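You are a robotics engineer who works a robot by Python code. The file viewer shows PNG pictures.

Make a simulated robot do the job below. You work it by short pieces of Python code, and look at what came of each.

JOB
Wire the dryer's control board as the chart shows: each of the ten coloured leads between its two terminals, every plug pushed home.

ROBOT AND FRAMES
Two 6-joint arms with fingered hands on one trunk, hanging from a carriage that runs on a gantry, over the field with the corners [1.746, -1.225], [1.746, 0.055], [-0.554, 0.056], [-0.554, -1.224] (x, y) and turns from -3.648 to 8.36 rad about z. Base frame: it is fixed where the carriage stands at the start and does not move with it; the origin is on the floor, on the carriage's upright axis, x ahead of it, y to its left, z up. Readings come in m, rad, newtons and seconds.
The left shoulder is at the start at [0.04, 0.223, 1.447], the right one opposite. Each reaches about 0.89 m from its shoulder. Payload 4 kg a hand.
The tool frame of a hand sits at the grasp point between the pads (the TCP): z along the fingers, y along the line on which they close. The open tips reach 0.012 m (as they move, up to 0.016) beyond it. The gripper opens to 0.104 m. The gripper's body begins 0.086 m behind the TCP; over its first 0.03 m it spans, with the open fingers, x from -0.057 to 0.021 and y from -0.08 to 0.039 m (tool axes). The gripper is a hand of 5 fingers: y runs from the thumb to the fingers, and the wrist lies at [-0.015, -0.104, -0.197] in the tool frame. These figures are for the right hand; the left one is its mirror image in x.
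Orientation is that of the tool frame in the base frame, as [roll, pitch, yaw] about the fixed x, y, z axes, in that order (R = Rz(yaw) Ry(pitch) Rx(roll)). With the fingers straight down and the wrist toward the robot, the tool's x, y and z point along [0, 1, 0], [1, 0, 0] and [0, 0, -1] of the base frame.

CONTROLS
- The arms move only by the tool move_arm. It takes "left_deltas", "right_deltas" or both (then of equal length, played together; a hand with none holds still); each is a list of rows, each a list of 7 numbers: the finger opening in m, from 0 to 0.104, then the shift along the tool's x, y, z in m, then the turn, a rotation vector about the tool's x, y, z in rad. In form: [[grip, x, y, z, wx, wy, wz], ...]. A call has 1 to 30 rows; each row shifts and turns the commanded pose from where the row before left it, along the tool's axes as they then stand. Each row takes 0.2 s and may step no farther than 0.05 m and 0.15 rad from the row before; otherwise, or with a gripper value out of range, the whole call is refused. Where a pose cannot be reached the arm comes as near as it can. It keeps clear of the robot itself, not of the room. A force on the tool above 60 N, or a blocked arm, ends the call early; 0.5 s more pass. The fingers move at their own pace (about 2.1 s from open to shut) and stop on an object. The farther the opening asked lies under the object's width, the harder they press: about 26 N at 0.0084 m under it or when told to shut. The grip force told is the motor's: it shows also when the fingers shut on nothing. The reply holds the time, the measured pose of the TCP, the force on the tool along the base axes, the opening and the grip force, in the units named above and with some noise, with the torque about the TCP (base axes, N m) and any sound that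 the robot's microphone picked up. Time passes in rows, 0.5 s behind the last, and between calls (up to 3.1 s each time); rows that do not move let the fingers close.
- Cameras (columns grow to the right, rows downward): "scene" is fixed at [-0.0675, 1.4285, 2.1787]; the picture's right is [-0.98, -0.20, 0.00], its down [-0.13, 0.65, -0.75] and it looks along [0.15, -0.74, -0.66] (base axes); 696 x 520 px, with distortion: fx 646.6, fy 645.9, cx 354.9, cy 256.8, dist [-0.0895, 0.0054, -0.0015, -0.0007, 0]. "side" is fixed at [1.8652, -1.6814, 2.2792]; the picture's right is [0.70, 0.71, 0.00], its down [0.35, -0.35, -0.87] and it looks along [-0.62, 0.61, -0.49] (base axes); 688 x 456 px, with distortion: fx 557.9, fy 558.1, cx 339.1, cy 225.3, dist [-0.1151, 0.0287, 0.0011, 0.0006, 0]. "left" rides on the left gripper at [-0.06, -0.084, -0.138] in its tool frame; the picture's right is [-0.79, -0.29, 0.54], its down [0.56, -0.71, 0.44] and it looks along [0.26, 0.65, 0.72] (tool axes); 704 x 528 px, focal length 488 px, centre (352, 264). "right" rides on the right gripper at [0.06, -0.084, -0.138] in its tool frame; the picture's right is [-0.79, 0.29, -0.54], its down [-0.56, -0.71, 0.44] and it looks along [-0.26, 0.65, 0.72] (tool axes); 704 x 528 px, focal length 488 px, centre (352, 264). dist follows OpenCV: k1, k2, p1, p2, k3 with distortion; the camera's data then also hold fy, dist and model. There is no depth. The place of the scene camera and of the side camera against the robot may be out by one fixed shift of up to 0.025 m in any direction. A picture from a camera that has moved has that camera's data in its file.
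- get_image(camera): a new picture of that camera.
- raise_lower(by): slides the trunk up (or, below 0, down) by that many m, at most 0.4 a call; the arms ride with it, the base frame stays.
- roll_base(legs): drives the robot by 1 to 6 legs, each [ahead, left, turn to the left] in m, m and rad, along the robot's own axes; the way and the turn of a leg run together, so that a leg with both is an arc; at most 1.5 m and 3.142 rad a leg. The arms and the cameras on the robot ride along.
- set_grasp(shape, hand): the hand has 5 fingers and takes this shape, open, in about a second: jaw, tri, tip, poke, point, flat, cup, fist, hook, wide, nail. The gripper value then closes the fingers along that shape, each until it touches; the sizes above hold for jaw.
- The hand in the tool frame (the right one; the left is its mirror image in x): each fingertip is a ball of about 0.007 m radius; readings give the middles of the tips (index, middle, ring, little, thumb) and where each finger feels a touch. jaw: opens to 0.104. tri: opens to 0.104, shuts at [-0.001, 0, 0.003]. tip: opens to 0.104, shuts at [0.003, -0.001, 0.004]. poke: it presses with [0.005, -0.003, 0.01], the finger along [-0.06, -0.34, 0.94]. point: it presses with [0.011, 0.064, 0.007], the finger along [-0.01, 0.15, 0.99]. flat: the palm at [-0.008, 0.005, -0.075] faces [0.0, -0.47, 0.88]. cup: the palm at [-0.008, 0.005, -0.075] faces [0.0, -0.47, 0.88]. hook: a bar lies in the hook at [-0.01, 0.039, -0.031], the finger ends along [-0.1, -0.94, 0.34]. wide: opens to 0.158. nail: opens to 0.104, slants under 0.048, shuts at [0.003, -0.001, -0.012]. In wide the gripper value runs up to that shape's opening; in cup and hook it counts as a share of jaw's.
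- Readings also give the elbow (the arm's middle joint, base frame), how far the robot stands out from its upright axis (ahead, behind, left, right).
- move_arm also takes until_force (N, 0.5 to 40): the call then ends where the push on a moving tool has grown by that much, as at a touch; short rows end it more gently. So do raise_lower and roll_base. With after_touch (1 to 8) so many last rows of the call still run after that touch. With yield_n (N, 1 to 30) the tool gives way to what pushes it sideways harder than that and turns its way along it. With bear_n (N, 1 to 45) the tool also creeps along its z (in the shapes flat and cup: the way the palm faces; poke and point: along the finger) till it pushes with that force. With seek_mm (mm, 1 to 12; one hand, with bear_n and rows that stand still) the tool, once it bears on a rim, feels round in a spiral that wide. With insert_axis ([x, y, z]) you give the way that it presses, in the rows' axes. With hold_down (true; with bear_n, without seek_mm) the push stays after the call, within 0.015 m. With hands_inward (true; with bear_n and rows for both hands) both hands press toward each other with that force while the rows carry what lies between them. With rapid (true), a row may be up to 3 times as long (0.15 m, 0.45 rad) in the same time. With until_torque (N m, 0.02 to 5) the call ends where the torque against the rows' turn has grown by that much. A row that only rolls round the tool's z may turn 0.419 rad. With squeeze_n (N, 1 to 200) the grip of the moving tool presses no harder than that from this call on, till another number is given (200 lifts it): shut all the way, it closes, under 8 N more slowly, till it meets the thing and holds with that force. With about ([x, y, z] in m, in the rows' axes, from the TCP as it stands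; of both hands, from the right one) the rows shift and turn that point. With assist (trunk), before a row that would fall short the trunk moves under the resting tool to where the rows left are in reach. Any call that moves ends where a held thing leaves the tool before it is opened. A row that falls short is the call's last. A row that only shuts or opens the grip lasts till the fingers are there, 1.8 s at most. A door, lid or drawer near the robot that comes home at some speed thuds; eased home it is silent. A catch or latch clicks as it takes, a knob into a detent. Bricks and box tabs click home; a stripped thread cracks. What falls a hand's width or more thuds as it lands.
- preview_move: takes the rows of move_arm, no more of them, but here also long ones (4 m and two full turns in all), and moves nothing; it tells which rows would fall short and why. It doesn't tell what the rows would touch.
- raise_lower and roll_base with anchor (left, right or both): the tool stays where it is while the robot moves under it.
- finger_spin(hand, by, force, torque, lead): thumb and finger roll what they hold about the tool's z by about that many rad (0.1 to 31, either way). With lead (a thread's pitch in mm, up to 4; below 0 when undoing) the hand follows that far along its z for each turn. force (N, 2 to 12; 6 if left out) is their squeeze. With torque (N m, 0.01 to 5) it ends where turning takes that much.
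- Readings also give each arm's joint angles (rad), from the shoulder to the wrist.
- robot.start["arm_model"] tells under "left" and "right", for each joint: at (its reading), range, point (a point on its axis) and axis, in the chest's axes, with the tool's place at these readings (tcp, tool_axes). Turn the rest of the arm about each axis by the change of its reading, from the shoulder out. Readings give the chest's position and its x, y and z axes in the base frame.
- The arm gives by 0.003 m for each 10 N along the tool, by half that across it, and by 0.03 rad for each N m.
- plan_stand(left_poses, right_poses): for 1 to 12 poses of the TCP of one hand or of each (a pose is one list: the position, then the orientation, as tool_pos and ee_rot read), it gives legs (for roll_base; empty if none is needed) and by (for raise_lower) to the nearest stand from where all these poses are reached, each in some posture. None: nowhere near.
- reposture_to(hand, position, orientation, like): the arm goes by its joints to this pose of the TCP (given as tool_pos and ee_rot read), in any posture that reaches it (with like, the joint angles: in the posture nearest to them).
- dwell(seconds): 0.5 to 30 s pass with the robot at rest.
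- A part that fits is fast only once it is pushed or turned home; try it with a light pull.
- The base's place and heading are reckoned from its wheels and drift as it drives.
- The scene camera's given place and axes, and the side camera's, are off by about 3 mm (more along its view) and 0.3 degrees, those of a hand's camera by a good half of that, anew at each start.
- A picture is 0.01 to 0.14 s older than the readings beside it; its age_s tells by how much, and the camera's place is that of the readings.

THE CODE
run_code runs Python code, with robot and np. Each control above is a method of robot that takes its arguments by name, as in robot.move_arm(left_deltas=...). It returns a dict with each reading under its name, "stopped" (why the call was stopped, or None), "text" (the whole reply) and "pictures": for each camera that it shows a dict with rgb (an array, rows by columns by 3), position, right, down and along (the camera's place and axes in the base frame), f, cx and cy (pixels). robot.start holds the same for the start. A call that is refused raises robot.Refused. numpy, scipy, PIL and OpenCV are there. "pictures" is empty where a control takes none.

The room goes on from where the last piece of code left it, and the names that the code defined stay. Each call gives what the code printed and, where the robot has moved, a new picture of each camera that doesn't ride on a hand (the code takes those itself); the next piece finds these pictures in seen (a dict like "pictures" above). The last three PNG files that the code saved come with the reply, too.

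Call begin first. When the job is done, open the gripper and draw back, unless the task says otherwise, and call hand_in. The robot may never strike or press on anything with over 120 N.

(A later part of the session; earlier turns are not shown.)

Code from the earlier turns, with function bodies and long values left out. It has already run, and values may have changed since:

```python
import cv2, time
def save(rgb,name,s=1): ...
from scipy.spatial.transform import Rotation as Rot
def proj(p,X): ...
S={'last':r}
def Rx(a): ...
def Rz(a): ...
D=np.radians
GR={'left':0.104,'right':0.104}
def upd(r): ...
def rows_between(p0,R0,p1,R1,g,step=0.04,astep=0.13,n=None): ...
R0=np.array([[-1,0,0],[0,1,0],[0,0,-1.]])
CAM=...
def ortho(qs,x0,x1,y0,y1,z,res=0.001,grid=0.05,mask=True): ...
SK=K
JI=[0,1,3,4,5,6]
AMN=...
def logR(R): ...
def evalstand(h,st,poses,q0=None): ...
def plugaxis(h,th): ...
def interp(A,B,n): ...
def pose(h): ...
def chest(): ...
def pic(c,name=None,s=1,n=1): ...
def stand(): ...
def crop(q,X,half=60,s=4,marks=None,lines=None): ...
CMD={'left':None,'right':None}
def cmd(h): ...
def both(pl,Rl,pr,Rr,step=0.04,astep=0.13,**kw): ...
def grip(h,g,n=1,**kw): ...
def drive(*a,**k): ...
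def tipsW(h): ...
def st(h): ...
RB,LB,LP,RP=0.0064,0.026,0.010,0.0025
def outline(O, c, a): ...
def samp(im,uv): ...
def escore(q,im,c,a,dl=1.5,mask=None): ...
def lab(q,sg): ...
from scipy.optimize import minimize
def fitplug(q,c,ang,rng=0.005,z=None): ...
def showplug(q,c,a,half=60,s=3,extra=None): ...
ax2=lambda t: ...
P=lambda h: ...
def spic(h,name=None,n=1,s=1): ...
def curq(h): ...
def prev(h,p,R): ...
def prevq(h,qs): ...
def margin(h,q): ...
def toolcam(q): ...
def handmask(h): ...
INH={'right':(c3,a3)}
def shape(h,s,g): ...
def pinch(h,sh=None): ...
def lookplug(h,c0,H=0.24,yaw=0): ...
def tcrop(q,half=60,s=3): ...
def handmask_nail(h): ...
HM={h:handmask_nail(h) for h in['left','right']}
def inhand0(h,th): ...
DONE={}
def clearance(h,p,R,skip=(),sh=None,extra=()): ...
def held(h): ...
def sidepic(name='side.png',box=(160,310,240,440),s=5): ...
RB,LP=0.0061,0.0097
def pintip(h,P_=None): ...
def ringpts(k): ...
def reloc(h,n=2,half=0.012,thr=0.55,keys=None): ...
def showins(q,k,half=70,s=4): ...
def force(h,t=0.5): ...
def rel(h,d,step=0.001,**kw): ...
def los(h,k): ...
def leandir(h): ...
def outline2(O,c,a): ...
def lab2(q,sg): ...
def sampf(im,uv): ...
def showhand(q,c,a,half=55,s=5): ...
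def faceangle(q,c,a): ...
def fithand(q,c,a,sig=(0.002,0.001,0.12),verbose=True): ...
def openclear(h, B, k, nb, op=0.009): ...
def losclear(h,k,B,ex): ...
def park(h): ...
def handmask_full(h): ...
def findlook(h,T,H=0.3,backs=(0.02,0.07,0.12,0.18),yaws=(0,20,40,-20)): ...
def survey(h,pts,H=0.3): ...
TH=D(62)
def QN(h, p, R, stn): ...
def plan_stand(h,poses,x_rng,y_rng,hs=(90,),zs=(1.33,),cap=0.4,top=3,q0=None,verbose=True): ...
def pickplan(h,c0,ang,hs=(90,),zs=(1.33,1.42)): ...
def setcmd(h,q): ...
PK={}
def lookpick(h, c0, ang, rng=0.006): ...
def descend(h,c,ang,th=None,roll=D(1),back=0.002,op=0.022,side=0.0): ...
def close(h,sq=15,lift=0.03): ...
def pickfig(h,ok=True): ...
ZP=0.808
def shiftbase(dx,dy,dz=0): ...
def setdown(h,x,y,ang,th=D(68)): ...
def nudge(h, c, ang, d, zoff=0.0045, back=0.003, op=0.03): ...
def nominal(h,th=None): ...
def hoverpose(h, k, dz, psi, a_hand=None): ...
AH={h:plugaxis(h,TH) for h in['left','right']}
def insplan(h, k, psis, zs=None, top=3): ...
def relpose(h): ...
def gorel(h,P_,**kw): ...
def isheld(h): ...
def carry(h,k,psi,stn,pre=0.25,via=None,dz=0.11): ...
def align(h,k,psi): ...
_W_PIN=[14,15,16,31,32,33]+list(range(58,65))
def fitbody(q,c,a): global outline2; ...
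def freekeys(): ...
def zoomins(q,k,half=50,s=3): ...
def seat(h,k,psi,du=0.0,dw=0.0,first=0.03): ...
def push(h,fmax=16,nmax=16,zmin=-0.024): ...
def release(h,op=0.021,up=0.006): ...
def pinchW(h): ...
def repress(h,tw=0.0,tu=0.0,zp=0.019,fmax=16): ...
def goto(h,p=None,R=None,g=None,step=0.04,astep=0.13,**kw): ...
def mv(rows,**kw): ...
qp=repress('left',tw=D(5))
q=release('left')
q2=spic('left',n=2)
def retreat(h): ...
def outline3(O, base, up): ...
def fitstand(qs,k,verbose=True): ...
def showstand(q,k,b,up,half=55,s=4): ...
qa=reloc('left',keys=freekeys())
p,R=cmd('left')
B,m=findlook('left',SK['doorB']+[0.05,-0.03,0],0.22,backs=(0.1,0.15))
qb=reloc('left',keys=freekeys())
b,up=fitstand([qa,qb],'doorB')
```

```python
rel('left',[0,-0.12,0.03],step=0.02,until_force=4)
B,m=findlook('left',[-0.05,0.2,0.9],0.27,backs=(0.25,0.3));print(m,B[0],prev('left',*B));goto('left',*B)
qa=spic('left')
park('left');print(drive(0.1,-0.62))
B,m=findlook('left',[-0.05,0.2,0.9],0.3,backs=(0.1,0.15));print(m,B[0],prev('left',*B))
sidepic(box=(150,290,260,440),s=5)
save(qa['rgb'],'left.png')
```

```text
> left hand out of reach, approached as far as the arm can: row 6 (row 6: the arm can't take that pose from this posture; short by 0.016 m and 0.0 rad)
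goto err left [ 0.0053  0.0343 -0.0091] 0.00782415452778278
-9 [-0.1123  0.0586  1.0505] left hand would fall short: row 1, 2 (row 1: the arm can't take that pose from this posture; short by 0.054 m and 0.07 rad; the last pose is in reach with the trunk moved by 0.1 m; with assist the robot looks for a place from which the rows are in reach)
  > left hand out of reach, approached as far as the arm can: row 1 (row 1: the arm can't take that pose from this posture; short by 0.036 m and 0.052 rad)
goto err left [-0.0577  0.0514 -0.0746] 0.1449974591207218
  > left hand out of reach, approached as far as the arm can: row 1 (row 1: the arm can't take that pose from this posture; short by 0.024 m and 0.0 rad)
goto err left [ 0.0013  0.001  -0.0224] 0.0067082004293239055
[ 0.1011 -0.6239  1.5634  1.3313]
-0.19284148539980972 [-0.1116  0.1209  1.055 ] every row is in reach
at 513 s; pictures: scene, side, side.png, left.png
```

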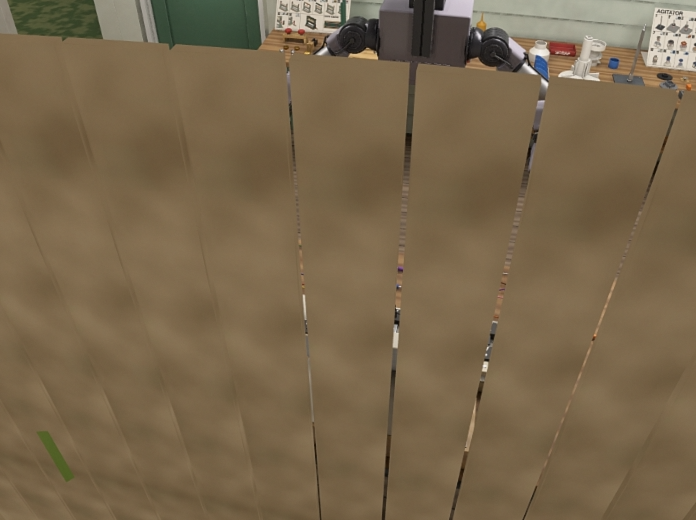

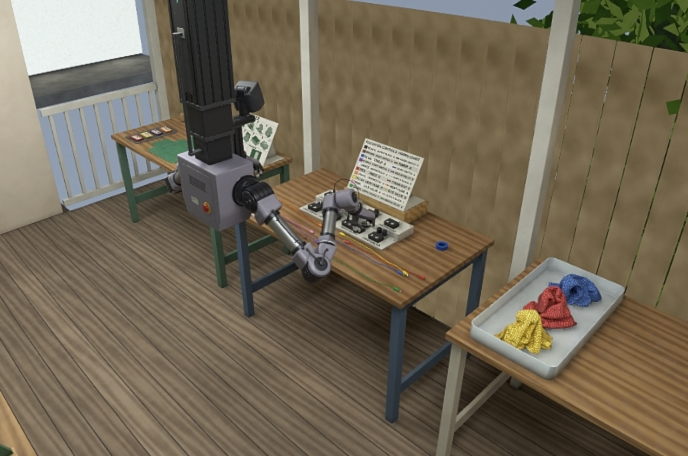

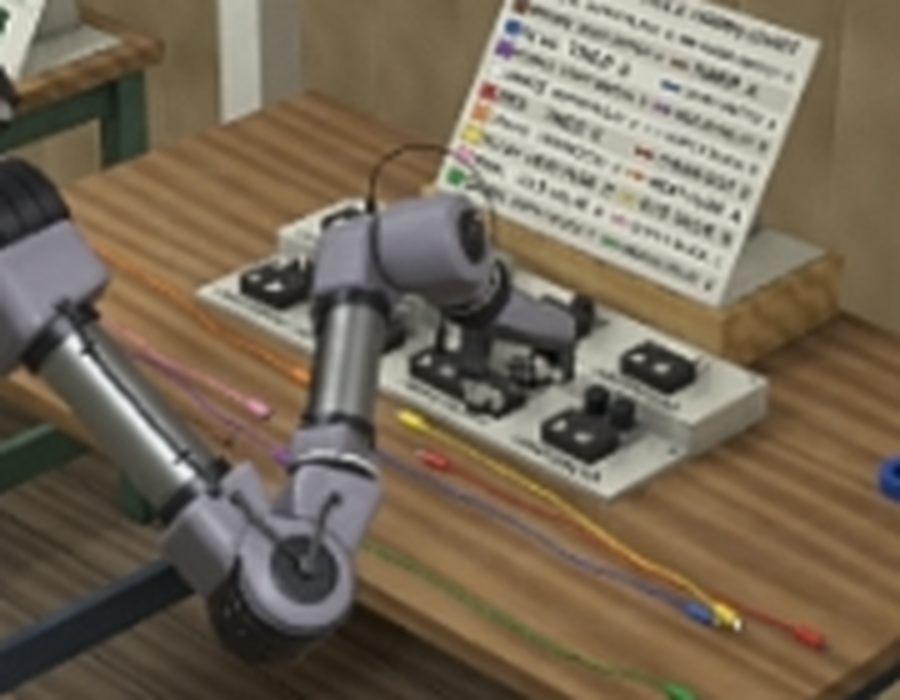

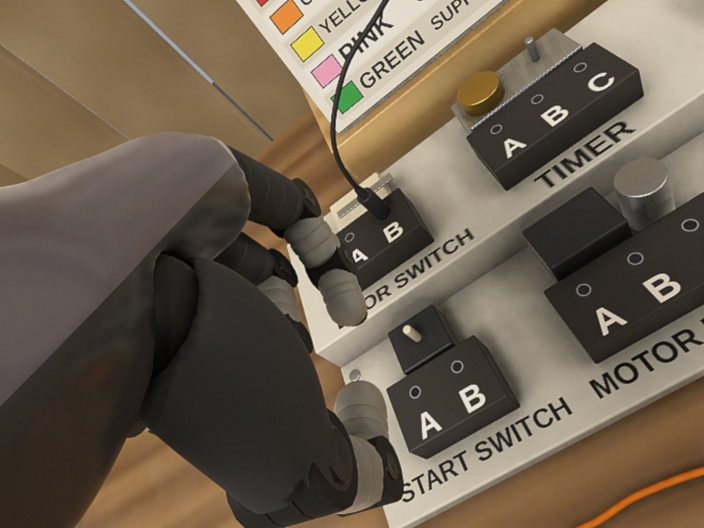

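```python
_goto=goto
class Short(Exception): pass
def goto(h,p=None,R=None,g=None,step=0.04,astep=0.13,**kw):
    p0,R0_=cmd(h);p=p0 if p is None else np.array(p,float);R=R0_ if R is None else R
    if np.linalg.norm(p-p0)>0.03 or np.linalg.norm(logR(R0_.T@R))>0.15:
        t=prev(h,p,R)
        if 'every' not in t: raise Short(t)
    return _goto(h,p,R,g,step,astep,**kw)
def margin(h,q):
    m=AMN[h];lo=m['lo'].copy();hi=m['hi'].copy();lo[1]=-0.27 if q[0]>0.55 else -0.17;lo[3]=0.25;hi[1]=1.35
    if abs(q[6])<1.0: lo[5]=-1.75
    return min((q-lo)[JI].min(),(hi-q)[JI].min(),abs(q[5])-0.05)
def parkpose(h):
    c,Rc=chest();s=1 if h=='left' else -1
    return c+Rc@np.array([0.5,0.36*s,-0.24]),Rc@Rz(-np.pi/2)@Rx(D(12))@R0
def park(h):
    p,R=cmd(h)
    if p[2]<1.0: goto(h,[p[0],p[1],1.0],step=0.03,until_force=5)
    goto(h,*parkpose(h))
print(curq('left'),curq('right'))
park('left');park('right');print(curq('left'),curq('right'))
c0=np.array([0.073,-0.066,ZP]);o=pickplan('left',c0,D(-10))
print(drive(*o[2]))
c,ang=lookpick('left',c0,D(-10))
ok=descend('left',c,ang,back=0.003)
if ok: ok=close('left')
pickfig('left',ok)
```

```text
[ 0.023  0.974  0.     2.358  0.74  -1.484  0.628] [ 0.079  0.878  0.     2.347  0.7   -1.574  0.572]
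[ 0.166  0.6    0.     2.288  0.45  -1.513  0.377] [ 0.161  0.6    0.     2.285  0.449 -1.501  0.377]
  stand [ 0.38 -0.6   1.57  1.33] margin 0.46 q [ 0.17  0.41  0.    1.78  0.74 -1.29  0.35] [ 0.17  0.31  0.    1.44  0.73 -1.04  0.1 ]
  stand [ 0.38 -0.67  1.57  1.33] margin 0.42 q [ 0.41  0.32  0.    1.48  0.68 -1.29  0.23] [ 0.43  0.25  0.    1.09  0.72 -1.   -0.02]
  stand [ 0.38 -0.53  1.57  1.33] margin 0.5 q [-0.07  0.55  0.    2.02  0.79 -1.2   0.48] [-0.06  0.38  0.    1.68  0.76 -1.01  0.19]
[ 0.3818 -0.5947  1.5634  1.3318]
plug [ 0.0721 -0.069   0.808 ] -9.3 6.8
STOPPED: stopped in row 11 (left hand): the force on the tool changed by as much as was asked; the commanded pose now lies on the row's line, as far along as the tool got
  F [0.3, 0.2, -0.4] w 0.0225 gf 0.1 tips [-0.0071, 0.0172, -0.0111] [0.0001, -0.018, -0.0132] []
  tips z 0.807 0.808
  F [0.2, -1.6, 4.7] w 0.0072 gf 14.9 tips [-0.0063, 0.0075, -0.0119] [0.0007, -0.014, -0.0138] [('left_touch', [[-0.0044, 0.0026, -0.0099], None, None, None, [-0.0005, -0.008, -0.0091]])]
  F [0.2, 0.4, 0.6] w 0.006 gf 7.0 tips [-0.0063, 0.0075, -0.0119] [-0.0001, -0.0139, -0.0132] [('left_touch', [[-0.0049, 0.0036, -0.0105], None, None, None, [-0.0005, -0.0092, -0.0103]])]
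  inhand d(ax,in,y) [ 1.6  0.7 -1. ] ang [-2.8 -2.4] score 3.16 face 0.8 c [-5.  -4.8 -9. ] a [-0.861 -0.28   0.424]
at 533 s; pictures: scene, side, m.png
```

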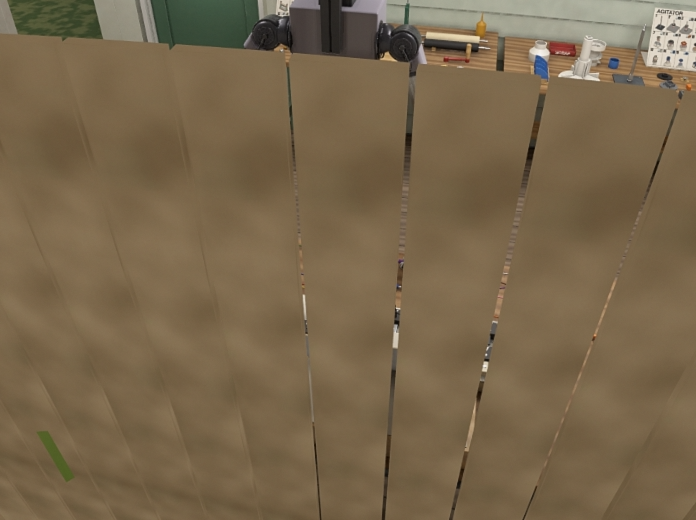

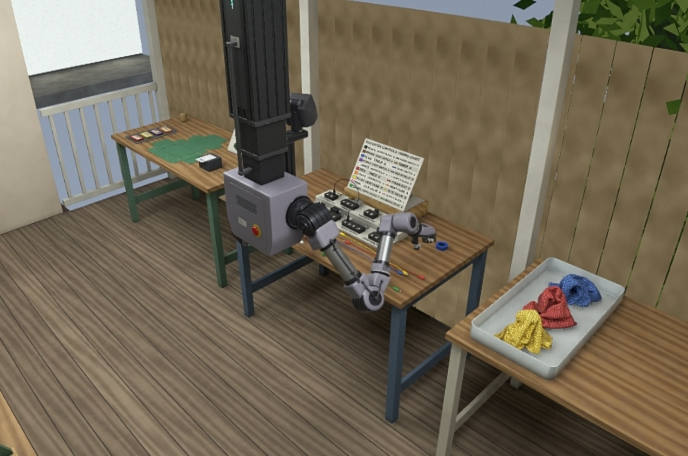

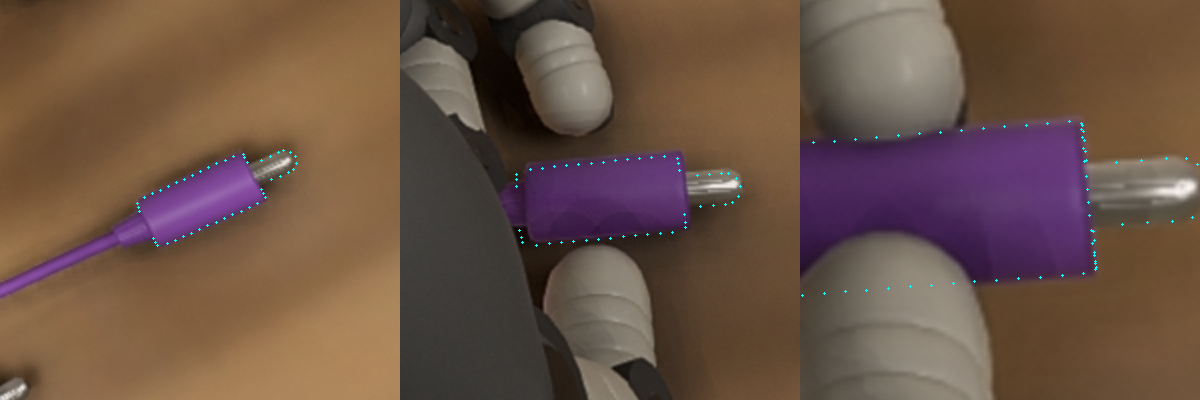

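```python
def place(h,X,zt=None,xy_first=True):
    # bring the pinch to X by the carriage (x,y), the trunk (zt) and the arm (rest of z)
    p=cmd(h)[0]+cmd(h)[1]@pinch(h)[0];d=np.array(X)-p;s_=stand()
    def hor():
        if np.hypot(d[0],d[1])>0.012: shiftbase(d[0],d[1])
    def ver():
        dzt=0 if zt is None else zt-stand()[3]
        if abs(dzt)>0.011: upd(robot.raise_lower(by=float(dzt)));CMD['left']=CMD['right']=None
        else: dzt=0
        if abs(d[2]-dzt)>0.004: rel(h,[0,0,d[2]-dzt],step=0.02)
    (hor(),ver()) if xy_first else (ver(),hor())
    if not isheld(h): raise Short('lost the plug')
h='left'
rel(h,[-0.03,0.0,0.1],step=0.015)
p,R=cmd(h);print(evalstand(h,stand(),[(p+[0,0,z],R) for z in(0,0.1,0.16)],curq(h)))
for X,zt in [((-0.05,-0.08,1.08),1.45),((-0.16,-0.09,1.18),1.54),((-0.28,-0.11,1.25),None),((-0.3,-0.11,1.31),None)]:
    place(h,X,zt)
print(pose(h)[0],curq(h));upd(robot.dwell(seconds=1))
a=sidepic(None,box=(170,270,230,360))
place(h,(0.17,-0.05,1.31));upd(robot.dwell(seconds=3))
b=sidepic(None,box=(170,270,230,360));save(np.hstack([a,b]),'side.png',5)
```

```text
(np.float64(0.28535087769476153), [array([ 0.1424,  0.5385,  0.    ,  1.7767,  0.8486, -1.2167,  0.373 ]), array([ 0.2209,  0.675 ,  0.    ,  1.9547,  0.9399, -1.3712,  0.567 ]), array([ 0.3101,  0.7485,  0.    ,  2.0194,  1.016 , -1.4646,  0.6644])], np.float64(1.0436496532936879))
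[-0.2955 -0.1122  1.2967] [ 0.318  0.738  0.     2.026  1.009 -1.478  0.67 ]
at 560 s; pictures: scene, side, side.png
```

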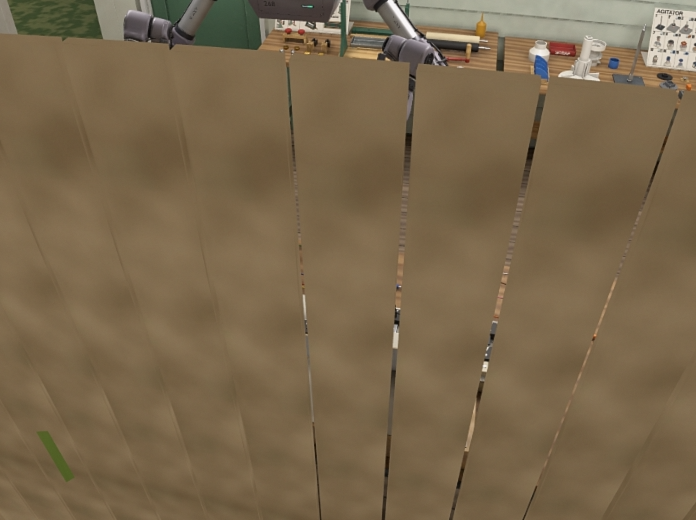

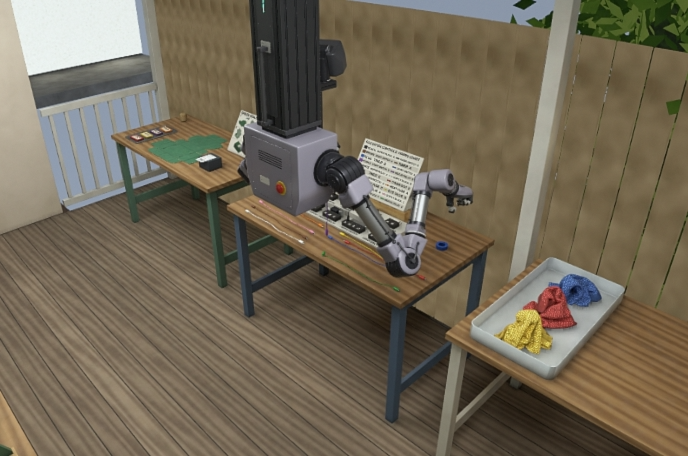

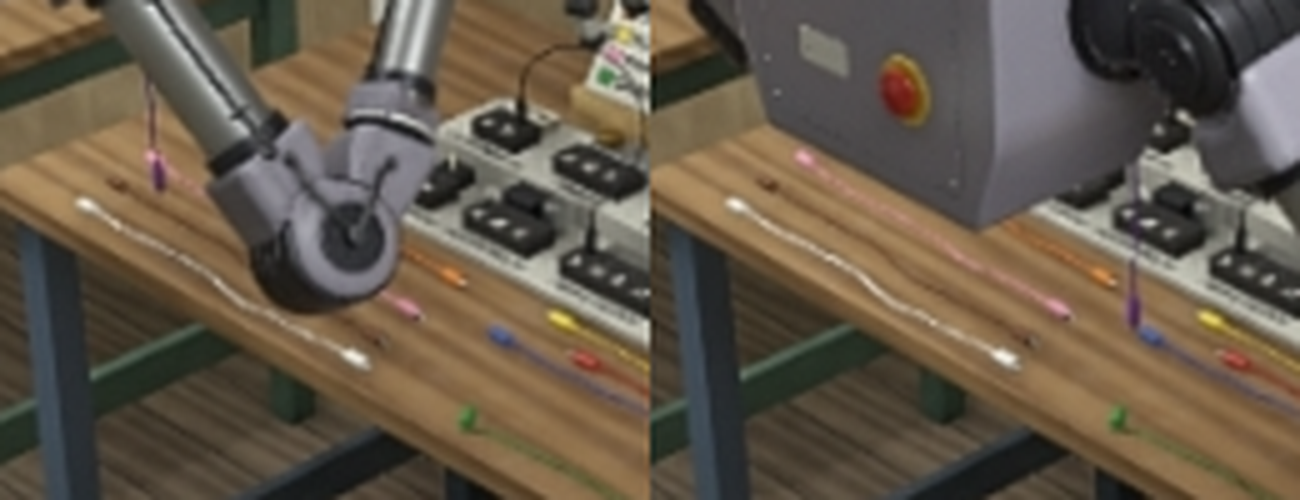

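```python
place(h,(0.17,-0.05,1.255))
rel(h,[0.04,0,-0.03],step=0.01)
for X,zt in [((0.29,-0.05,1.18),None),((0.39,-0.05,1.11),1.47),((0.48,-0.048,1.03),1.39),((0.55,-0.046,0.97),1.33),((0.6,-0.045,0.89),None)]:
    place(h,X,zt)
setdown(h,0.62,-0.045,0)
rel(h,[0,0,0.08],step=0.03);park('left')
print(drive(-0.52,-0.52))
V=survey('right',[(-0.42,0.0),(-0.25,-0.02),(-0.05,-0.02)],0.3)
save(ortho(V,-0.6,0.1,-0.17,0.2,ZP,res=0.0006),'ortho.png')
```

```text
STOPPED: stopped in row 9 (left hand): the force on the tool changed by as much as was asked; the commanded pose now lies on the row's line, as far along as the tool got
[-0.527  -0.5086  1.5552  1.3302]
-0.42 0.0 -0.15700287398826007 right hand would fall short: row 4 (row 4: the arm would meet the robot's body; short by 0.049 m and 0.14 rad; no clear posture reaches the last pose from here; it does with the tool turned by [-0.175, 0.175, -0.087] rad about the base axes; with assist the robot looks for a place from which the rows are in reach)
at 608 s; pictures: scene, side, ortho.png
```

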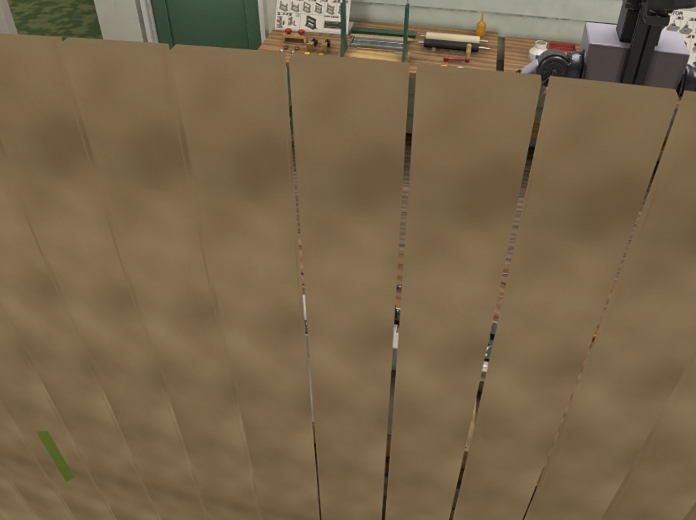

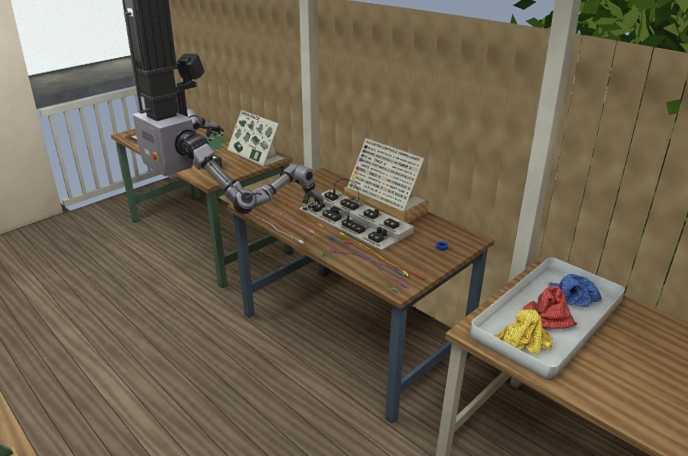

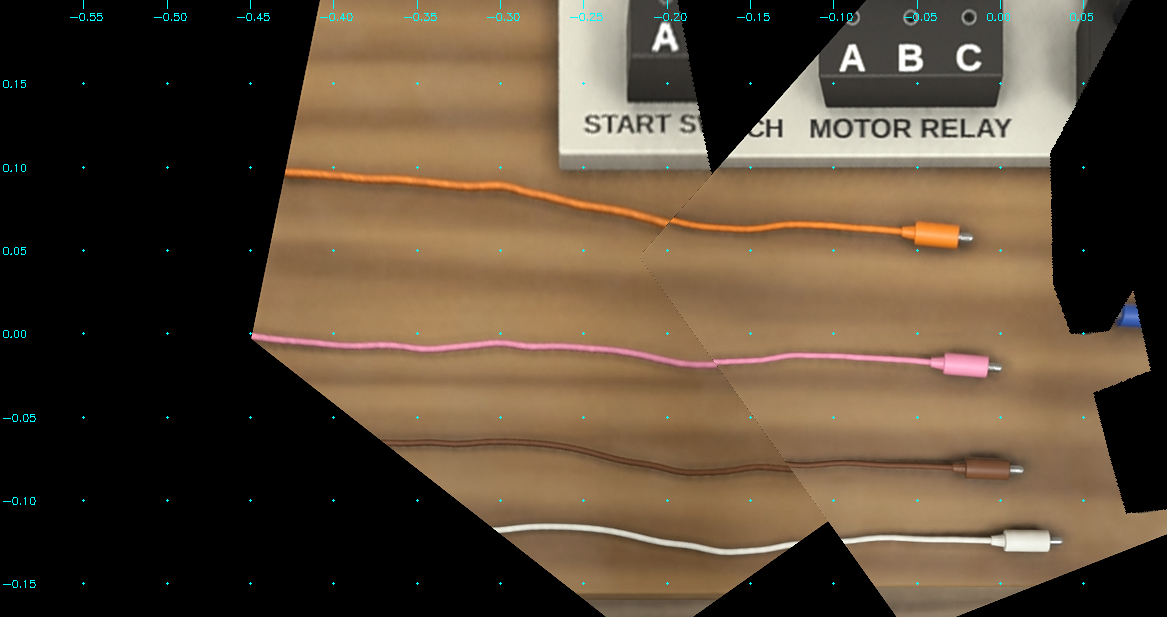

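```python
def setAH(h,maxlat=D(7),dep=(D(-4),D(2))):
    # hand attitude: take out the plug's sideways lean; follow its lean along the view only a little
    c,a=INH[h];a0=plugaxis(h,TH);v=c-CAM[h]['pc'];v-=a0*(v@a0);v/=np.linalg.norm(v);n=np.cross(a0,v)
    lat=np.clip(a@n,-maxlat,maxlat);dp=np.clip(-(a@v),*dep)
    x=a0+lat*n-dp*v;AH[h]=x/np.linalg.norm(x);print('  lean in hand lat,depth',np.degrees([a@n,-(a@v)]).round(1))
FRONT=0.07
def prehover(h,k,psi,dz=0.065,front=None):
    B=hoverpose(h,k,dz,psi);return B[0]+[0,-(FRONT if front is None else front),0],B[1]
def insplan(h,k,psis,zs=None,top=2):
    sg=1 if h=='right' else -1;c,Rc=chest();p,R=cmd(h);rp,rR=Rc.T@(p-c),Rc.T@R;out=[];cur=stand()
    for ps in psis:
        H=prehover(h,k,D(ps*sg),0.09);F=hoverpose(h,k,-0.014,D(ps*sg));M=hoverpose(h,k,0.04,D(ps*sg))
        for z in zs or [cur[3]]:
            for dx in np.arange(0.15,0.62,0.06):
                for dy in np.arange(0.40,0.8,0.06):
                    stn=(SK[k][0]-sg*dx,SK[k][1]-dy,np.pi/2,z)
                    if stn[0]<-0.54: continue
                    c2=np.array([stn[0],stn[1],z]);A=(c2+Rz(np.pi/2)@rp,Rz(np.pi/2)@rR)
                    m,Q,ze=evalstand(h,stn,[F,H],np.array([0.1,0.45,0,1.7,0.8,-0.6,-1.5]) if ps>45 else QN(h,0,0,0))
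                    if m<0.05 or ze<0.95: continue
                    m,Q,ze=evalstand(h,stn,interp(A,H,6)+[M,F],curq(h))
                    if m>0 and ze>0.95: out.append((min(m,0.35)-0.15*np.linalg.norm(H[0]-A[0])-0.002*abs(ps-psis[0]),m,ps*sg,stn,Q))
    out.sort(key=lambda o:-o[0])
    for o in out[:top]: print('  psi',o[2],'stand',np.round(o[3],2),'margin',round(o[1],2),'q',o[4][-1].round(2))
    return out[0] if out else None
def carry(h,k,psi,stn,pre=0.0,via=None,dz=0.09,turn_at=None):
    # turn the plug upright, then ride with the carriage; via: places (x,y) of the plug on the way
    H=prehover(h,k,D(psi),dz);c2=np.array([stn[0],stn[1],stn[3]]);Rc=Rz(stn[2]);Hr=(Rc.T@(H[0]-c2),Rc.T@H[1])
    s0=stand();s1=np.array(stn);off=H[0][:2]-s1[:2]
    if turn_at is not None: drive(turn_at[0]-off[0],turn_at[1]-off[1],s1[2],z=max(s0[3],s1[3]))
    elif pre>0: s=s0+(s1-s0)*pre;drive(s[0],s[1],s[2],z=max(s0[3],s[3]))
    if not isheld(h): raise Short('lost')
    gorel(h,Hr,step=0.02,astep=0.09);print('  turned at',pose(h)[0],curq(h))
    if not isheld(h): raise Short('lost')
    for v in (via or []): drive(v[0]-off[0],v[1]-off[1],s1[2])
    drive(*s1)
    if not isheld(h): raise Short('lost')
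def align(h,k,psi):
    goto(h,*prehover(h,k,D(psi)),step=0.015,until_force=5)
    q=reloc(h,half=0.02,keys=freekeys());INH[h]=fithand(q,*INH[h]);PK['qa']=q;setAH(h)
    return q
def pickup(h,c0,ang,back=0.0035,plan=True,roll=D(1.5),hs=(90,),th=None,op=0.022,side=0.0):
    c0=np.array([c0[0],c0[1],ZP])
    if plan:
        o=pickplan(h,c0,ang,hs=hs,zs=(1.33,));drive(*o[2])
    c,ang=lookpick(h,c0,ang);PK.pop('q3',None)
    ok=descend(h,c,ang,back=back,roll=roll,th=th,op=op,side=side)
    if ok: ok=close(h)
    pickfig(h,ok);AH[h]=plugaxis(h,TH)
    if not ok: raise Short('pick failed')
    rel(h,[0,0,0.08],step=0.015)
park('right')
pickup('left',[-0.008,-0.081],0)
o=insplan('left','timerA',[70,80,60])
```

```text
stand [ 0.3  -0.54  1.57  1.33] margin 0.45 q [-0.11  0.49  0.    2.06  0.6  -1.19  0.66] [-0.11  0.33  0.    1.73  0.58 -0.95  0.4 ]
  stand [ 0.3  -0.61  1.57  1.33] margin 0.44 q [ 0.13  0.37  0.    1.83  0.57 -1.26  0.53] [ 0.12  0.27  0.    1.5   0.57 -0.97  0.32]
  stand [ 0.37 -0.54  1.57  1.33] margin 0.55 q [-0.17  0.77  0.    1.97  0.83 -0.99  0.68] [-0.1   0.52  0.    1.63  0.8  -0.87  0.34]
plug [-0.0082 -0.0822  0.808 ] -0.6 4.1
STOPPED: stopped in row 10 (left hand): the force on the tool changed by as much as was asked; the commanded pose now lies on the row's line, as far along as the tool got
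  F [0.6, 0.5, 2.5] w 0.0216 gf 0.0 tips [-0.0065, 0.0167, -0.0123] [-0.0005, -0.0189, -0.013] [('left_touch', [None, None, None, None, [0.004, -0.013, -0.0062]])]
  tips z 0.8072 0.8076
  F [1.4, -1.5, 3.0] w 0.0076 gf 14.6 tips [-0.0071, 0.0071, -0.0131] [0.0002, -0.0139, -0.014] [('left_touch', [[-0.005, 0.003, -0.0117], None, None, None, [-0.0009, -0.0083, -0.0094]])]
  F [0.0, 0.6, 0.0] w 0.0047 gf 6.2 tips [-0.007, 0.0069, -0.0105] [0.001, -0.0143, -0.0132] [('left_touch', [[-0.0036, 0.0025, -0.0113], None, None, None, [-0.0004, -0.0084, -0.0111]])]
  inhand d(ax,in,y) [ 1.6  0.2 -0.9] ang [-0.6 -7.2] score 2.74 face 0.6 c [-5.  -5.2 -8.7] a [-0.818 -0.355  0.453]
  psi -70 stand [ 0.26 -0.29  1.57  1.33] margin 0.38 q [ 0.01  0.3   0.    1.66  1.04 -0.44 -1.83]
  psi -70 stand [ 0.26 -0.35  1.57  1.33] margin 0.42 q [ 0.2   0.26  0.    1.44  1.1  -0.47 -1.94]
at 633 s; pictures: scene, side, m.png
```

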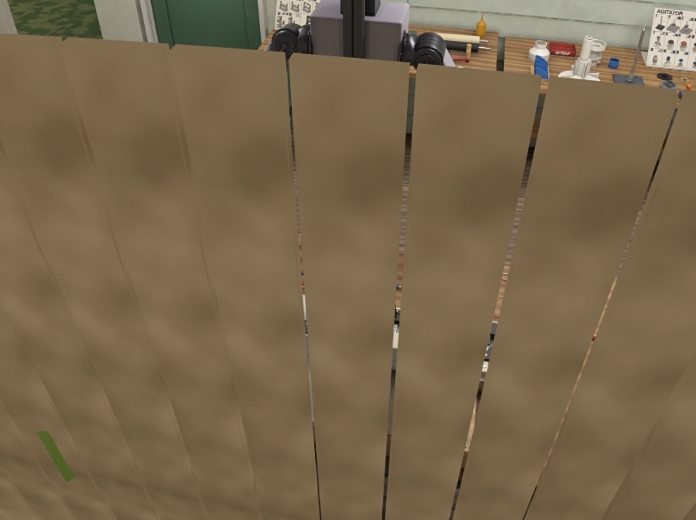

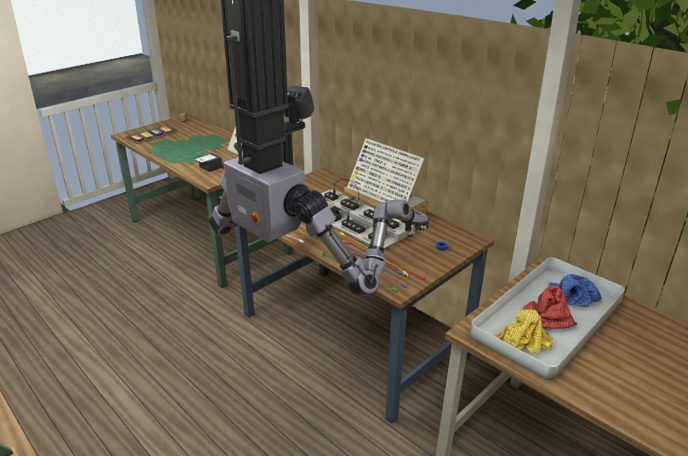

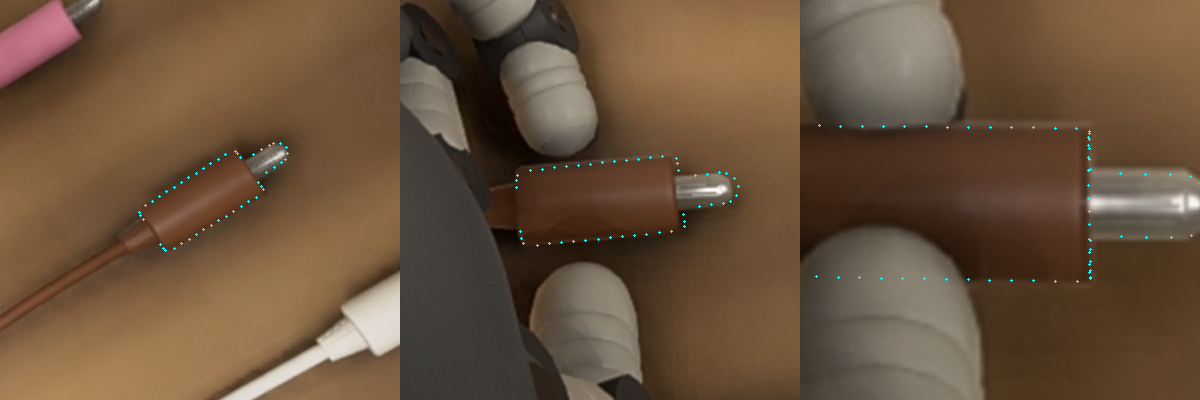

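```python
def outline2(O,c,a,rb=None):
    rb=rb or RB
    v=c-O;v/=np.linalg.norm(v);n=np.cross(a,v);n/=np.linalg.norm(n);m=np.cross(n,a)
    t=np.linspace(-0.011,0.012,14)[:,None];tp=np.linspace(0.0155,0.0195,3)[:,None];P=[];N=[];W=[]
    for s in(1,-1):
        P+=[c+a*t+s*rb*n,c+a*tp+s*RP*n];N+=[np.tile(s*n,(17,1))];W+=[1]*14+[0.7]*3
    e=c+a*LB/2;f=-((e-O)@a)/np.linalg.norm(e-O)
    ph=np.array([-1.25,-1.05,-0.85,-0.65,-0.45,-0.25,-0.08,0.08,0.25,0.45,0.65,0.85,1.05,1.25])[:,None]
    P.append(e+rb*(np.sin(ph)*n-np.cos(ph)*m))
    ph=np.array([-1.25,-1.05,-0.85,-0.65,-0.5,0.5,0.65,0.85,1.05,1.25])[:,None]
    P.append(e+rb*(np.sin(ph)*n+(1 if f>0 else -1)*np.cos(ph)*m));N.append(np.tile(a,(24,1)));W+=[1]*24
    b=c+a*(LB/2+LP-RP);w=np.cross(v,n);w*=np.sign(w@a);ph=np.linspace(-1.2,1.2,7)[:,None];d=np.cos(ph)*w+np.sin(ph)*n
    P.append(b+RP*d);N.append(d);W+=[0.7]*7
    return np.vstack(P),np.vstack(N),np.array(W,float),f
RBH={'left':RB,'right':RB}
def fithand(q,c,a,sig=(0.002,0.0007,0.12),verbose=True,body=False,face=True):
    global RB
    h=q['hand'];t=toolcam(q);im=lab2(q,0.5);imb=lab2(q,1.5);y=pinch(h)[2];rb0=RBH[h] if body else 0.00625
    e1=np.cross(y,a);e1/=np.linalg.norm(e1);e2=np.cross(a,e1)
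    P0,_,W,_=outline2(t['position'],c,a);W=W*(samp(HM[h].astype(np.float32),proj(t,P0))>0.5);W[48:58]=0
    if body: W[_W_PIN]=0
    if not face: W[34:48]=0
    def ca(v):
        aa=a+e1*v[3]/20+e2*v[4]/20;return c+(a*v[0]+e1*v[1]+e2*v[2])/1e3,aa/np.linalg.norm(aa),rb0+v[5]*0.0003
    fa0=outline2(t['position'],c,a)[3]
    def f(v,im,dl,meas=None):
        cc,aa,rb=ca(v);P,N,_,fa=outline2(t['position'],cc,aa,rb);uv=proj(t,P);n=proj(t,P+N*1e-4)-uv;n/=np.linalg.norm(n,axis=1)[:,None]
        s=sampf(im,np.vstack([uv+dl*n,uv-dl*n]));g=np.linalg.norm(s[:len(P)]-s[len(P):],axis=1)
        pri=(v[0]/1e3/sig[0])**2+(v[1]/1e3/sig[1])**2+(v[2]/1e3/sig[1])**2+((v[3]/20)**2+(v[4]/20)**2)/sig[2]**2+(v[5]*(4 if body else 1))**2
        if meas is not None: pri+=((fa-meas[0])/D(0.6))**2+(((proj(t,cc+aa*LB/2)[0]-meas[1])@meas[2])/0.25)**2
        if not face: pri+=((fa-fa0)/D(0.6))**2+(v[0]/0.3)**2
        return -(np.log(g+3)@W)/W.sum()+0.015*pri
    NM=lambda x0,s,*args:minimize(f,x0,args=args,method='Nelder-Mead',options=dict(initial_simplex=np.vstack([x0,x0+s*np.eye(6)]),xatol=0.04,fatol=1e-3))
    best=None
    for x0 in [np.array([i,j,0,k,l,0],float) for i,j,k,l in[(0,0,0,0),(2,0,0,0),(-2,0,0,0),(0,0,2.5,1),(0,0,-2.5,-1.),(0,0,0,-2)]]:
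        o=NM(NM(x0,0.8,imb,2).x,0.4,im,0.8)
        if best is None or o.fun<best.fun: best=o
    cc,aa,rb=ca(best.x);fa=0
    if face:
        old=RB;RB=rb
        try: fa,s0,_=faceangle(q,cc,aa)
        finally: RB=old
        e=proj(t,cc+aa*(LB/2-s0))[0];d=proj(t,cc+aa*0.02)[0]-proj(t,cc)[0];meas=(fa,e,d/np.linalg.norm(d))
        best=NM(NM(best.x,0.6,im,1.0,meas).x,0.3,im,0.8,meas);cc,aa,rb=ca(best.x)
    if not body: RBH[h]=rb
    if verbose: print('  inhand ang',np.degrees(best.x[3:5]/20).round(1),'score',round(-best.fun,2),'face',round(np.degrees(fa),1),'rb',round(rb*1e3,2),'c',(cc*1e3).round(1),'a',aa.round(3))
    return cc,aa
def fitbody(q,c,a,face=True): return fithand(q,c,a,sig=(0.002,0.0006,0.1),verbose=False,body=True,face=face)
def showhand(q,c,a,half=55,s=5):
    t=toolcam(q);P,N,W,f=outline2(t['position'],c,a,RBH[q['hand']]);X=c+a*0.008;im=crop(t,X,half,s)
    u,v=np.round(proj(t,X)[0]).astype(int)
    for x in (proj(t,P)-[u-half,v-half])*s+(s-1)/2: cv2.circle(im,tuple(np.round(x).astype(int)),1,(0,255,255),-1)
    return im
def upright(q): return np.ascontiguousarray(np.rot90(np.asarray(q['rgb']).astype(np.uint8),1 if q['hand']=='right' else -1))
def alignfig(h):
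    q=PK['qa'];save(np.hstack([upright(q),np.pad(showhand(q,*INH[h],58,4),((0,240),(0,0),(0,0)))]),'m.png')
carry('left','timerA',o[2],o[3],turn_at=(-0.09,0.02))
align('left','timerA',o[2]);st('left');alignfig('left')
```

```text
turned at [-0.0842  0.0212  0.9806] [-0.223  0.433  0.     2.105  0.634 -0.503 -1.264]
register ['thermoA', 'timerA', 'timerB', 'timerC'] corr mm/mrad [-1.8  1.2  1.2 -0.5] maxres 0.11
  reloc vs cmd mm [-1.2 -2.5 -2.4] [-4. -3.  1.]
  inhand ang [-1.6  0. ] score 3.7 face 2.6 rb 6.22 c [-4.8 -5.3 -8.3] a [-0.83  -0.357  0.429]
  lean in hand lat,depth [-5.6  4.9]
  F [0.4, 0.1, 0.1] w 0.0048 gf 6.1 tips [-0.007, 0.0069, -0.0105] [0.001, -0.0143, -0.0132] [('left_touch', [[-0.0043, 0.0037, -0.011], None, None, None, [-0.0006, -0.01, -0.011]])]
at 645 s; pictures: scene, side, m.png
```

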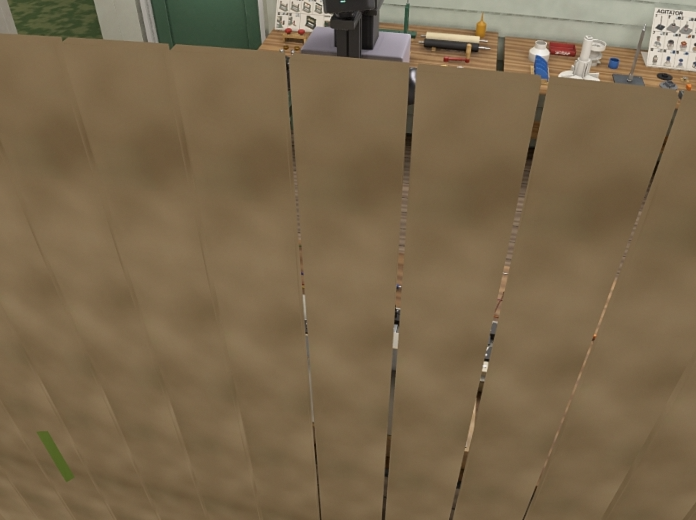

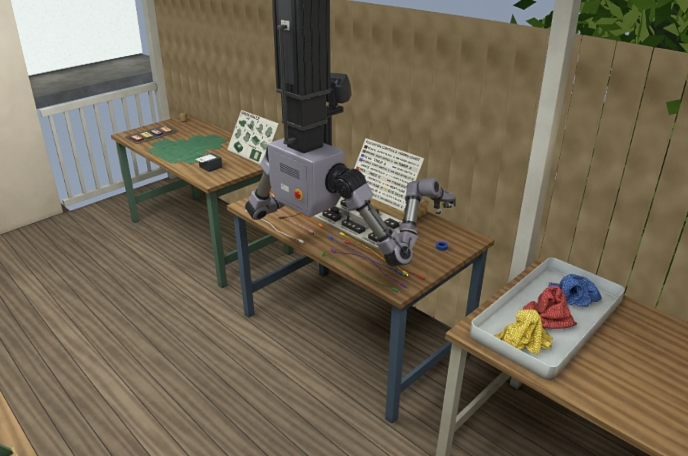

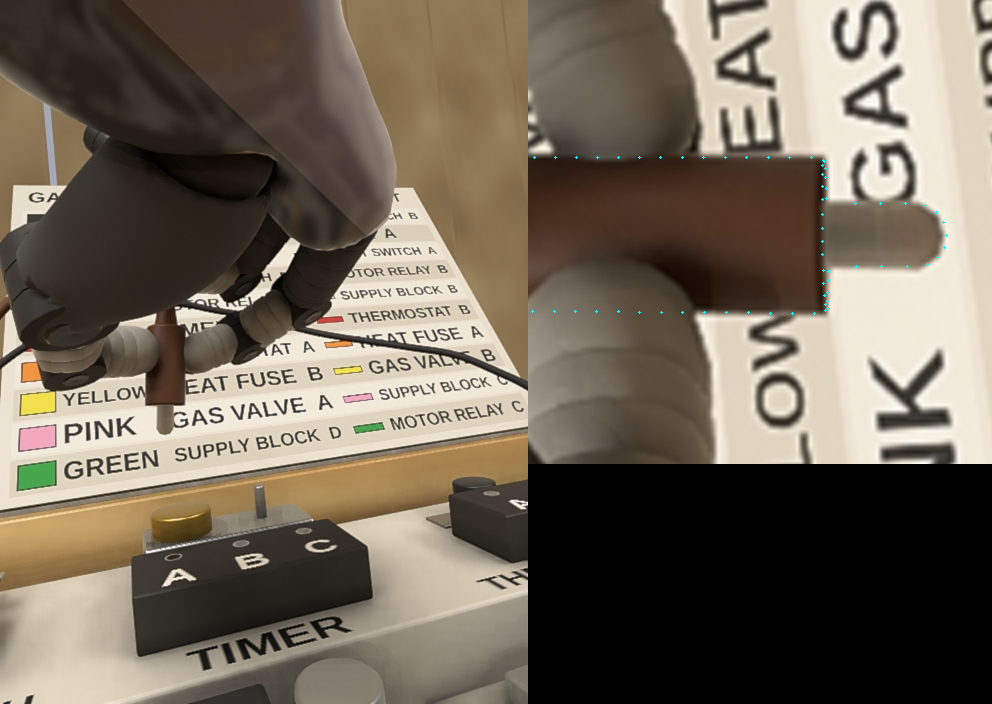

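```python
def seat(h,k,psi,du=0.0,dw=0.0,first=0.028,front=True):
    ps=D(psi)
    cl=clearance(h,*hoverpose(h,k,-0.011,ps));print('  clearance',sorted([(v[0],n,v[1]) for n,v in cl.items()])[:4])
    if first:
        if front: goto(h,*prehover(h,k,ps,first),step=0.012,until_force=4)
        r=goto(h,*hoverpose(h,k,first,ps),step=0.008,until_force=3)
        if r['stopped']: raise Short('touch on the way in')
        reloc(h,keys=freekeys())
    goto(h,*hoverpose(h,k,0.014,ps),step=0.008);q=reloc(h,keys=freekeys(),half=0.011);INH[h]=fithand(q,*INH[h])
    u,w=los(h,k);off=du*u+dw*w
    B=hoverpose(h,k,0.003,ps);goto(h,B[0]+off,B[1],step=0.004);F0=force(h);q1=pic(h)
    B=hoverpose(h,k,-0.003,ps);goto(h,B[0]+off,B[1],step=0.001,until_force=6);F=force(h)-F0;q2=pic(h,n=2)
    PK.update(F0=F0,u=u,w=w,k=k,psi=psi,seat=[q,q1,q2],zcmd=-0.003)
    c,a=fitbody(q2,*INH[h]);aw=q2['tool'][1]@a
    print('  seat force u,w,z',np.round([F@u,F@w,F[2]],1),'F0',F0,'tilt u,w deg',np.degrees([aw@u,aw@w]).round(1),'slip',round((c-INH[h][0])@a*1e3,1),'tip',((pintip(h)-SK[k])*1e3).round(1))
    save(np.hstack([showhand(q,*INH[h],50,4),zoomins(q1,k,40,5),zoomins(q2,k,40,5)]),'m.png')
    return F
F=seat('left','timerA',o[2])
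```

```text
clearance [(2, 'thumb', 'timer'), (7, 'tips', 'timer'), (11, 'index', 'timer_part'), (20, 'cam', 'motor')]
register ['timerA', 'timerB', 'timerC'] corr mm/mrad [-0.4 -0.3  0.1 -0.4] maxres 0.11
  reloc vs cmd mm [1.3 0.2 0.2] [-3.  5.  2.]
register: no rings
  inhand ang [ 0.1 -0.2] score 3.6 face 2.6 rb 6.22 c [-4.6 -5.1 -8. ] a [-0.828 -0.36   0.43 ]
  seat force u,w,z [0.1 0.4 1.5] F0 [-0.07  0.    0.2 ] tilt u,w deg [-3.7 -0.3] slip -0.3 tip [ 1.1  1.8 -0.2]
at 658 s; pictures: scene, side, m.png
```

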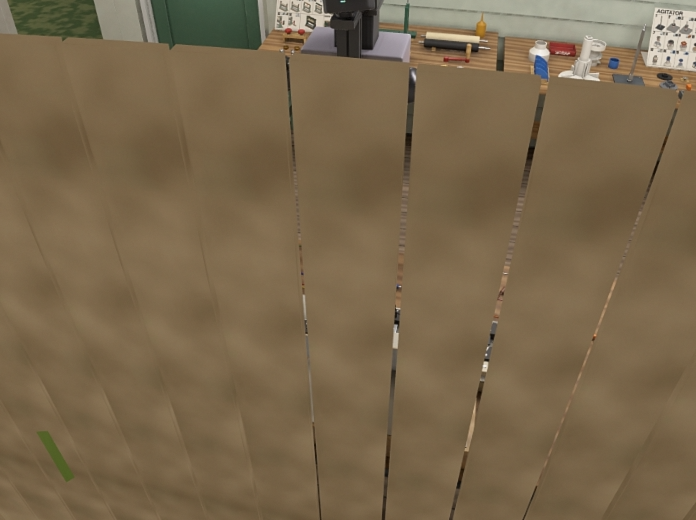

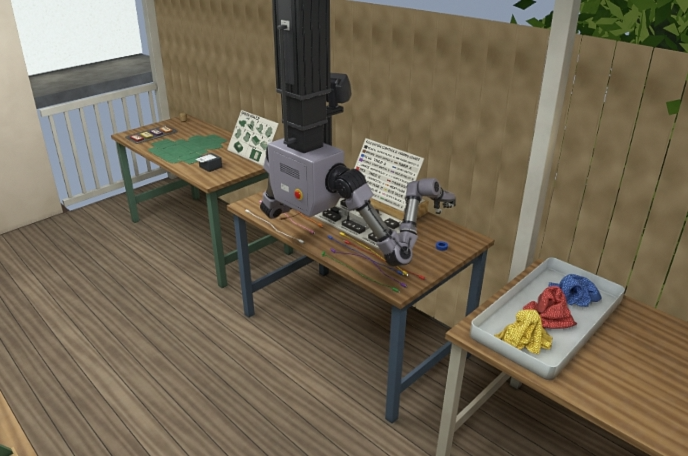

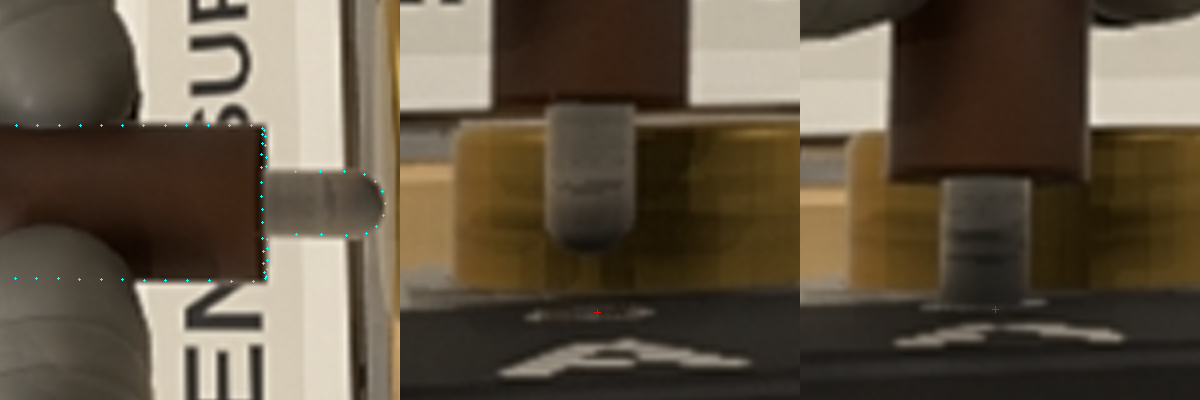

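```python
def push(h,fend=13.0,nmax=18,zmin=-0.026,sq=20):
    k,u,w,F0=PK['k'],PK['u'],PK['w'],PK['F0'];ims=[];c,a=INH[h];log=[]
    grip(h,0.0,1,squeeze_n=sq);F=force(h)-F0;q=pic(h);Fz=F[2];through=False;hi=0;Fp=Fz
    for i in range(nmax):
        depth=-(pose(h)[0]+pose(h)[1]@(c+a*(LB/2+LP))-SK[k])[2]
        if depth>0.006: through=True
        c,a=fitbody(q,c,a,face=not through);aw=q['tool'][1]@a;tu,tw=(0 if through else aw@u),aw@w
        t=(tu*u+tw*w)*0.023*0.5;n=np.linalg.norm(t);d=t*min(1,0.0012/max(n,1e-9))
        d=d+(F@u)*u*(0.0003 if through else 0.00012)+(F@w)*w*0.00012
        dz=0.0005 if (n>0.0014 and Fz>3.5 and i<5) else 0.0015
        d+=np.array([0,0,-dz])-0.25*dz*u*(1 if Fz<11 else 0.3)
        rel(h,d);PK['zcmd']-=dz
        F=force(h)-F0;Fz=F[2];q=pic(h);ims.append(q)
        depth=-(pose(h)[0]+pose(h)[1]@(c+a*(LB/2+LP))-SK[k])[2]
        log.append('d%.1f F(%.0f,%.0f,%.1f) t(%.0f,%.0f)'%(depth*1e3,F@u,F@w,Fz,np.degrees(tu),np.degrees(tw)))
        if depth>0.0085 and Fz>fend: break
        if Fz>18 or not isheld(h) or PK['zcmd']<zmin or np.hypot(F[0],F[1])>6.5 or depth>0.0135: break
    print(' | '.join(log));st(h);PK['push']=ims
    return depth
def release(h,op=0.021):
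    F0=PK['F0'];k=PK['k']
    for i in range(4):
        F=force(h)-F0
        if F[2]<3.0: break
        rel(h,[0,0,min(0.005,(F[2]-1.0)*0.0005)]+np.array([F[0],F[1],0])*0.0002,step=0.002)
    grip(h,op,2);q=spic(h,n=2)
    # put the lens about 1.5 mm over the block's top, to look along it
    dz=SK[k][2]+0.002-q['position'][2]
    if dz>0.0015: rel(h,[0,0,min(dz,0.016)],step=0.004,until_force=2.5);q=spic(h,n=2)
    PK['qr']=q;return q
def finish(h,col):
    k=PK['k'];depth=push(h)
    if depth<0.008:
        save(np.hstack([zoomins(x,k,45,4) for x in PK['push'][-3:]]),'m.png');raise Short('not through')
    q=release(h);DONE[k]=col
    save(np.hstack([zoomins(PK['push'][-1],k,45,5),zoomins(q,k,45,5)]),'m.png')
finish('left','brown')
```

```text
d2.3 F(0,1,2.5) t(-4,-1) | d2.0 F(1,1,3.3) t(-4,0) | d3.1 F(1,0,4.5) t(-2,2) | d3.1 F(2,0,6.0) t(-2,2) | d3.2 F(2,0,7.9) t(-3,0) | d3.8 F(2,1,9.1) t(-1,-2) | d4.7 F(1,1,11.0) t(-1,-2) | d7.7 F(2,2,8.7) t(-4,-1) | d8.3 F(2,1,8.9) t(0,0) | d8.6 F(2,2,10.6) t(0,-0) | d9.1 F(1,1,14.0) t(0,-0)
  F [-1.1, 2.0, 14.6] w 0.0038 gf 19.4 tips [-0.0069, 0.0071, -0.0127] [0.0005, -0.0127, -0.0129] [('left_touch', [[-0.0055, 0.0041, -0.01], None, None, None, [-0.0022, -0.0086, -0.009]])]
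at 684 s; pictures: scene, side, m.png
```

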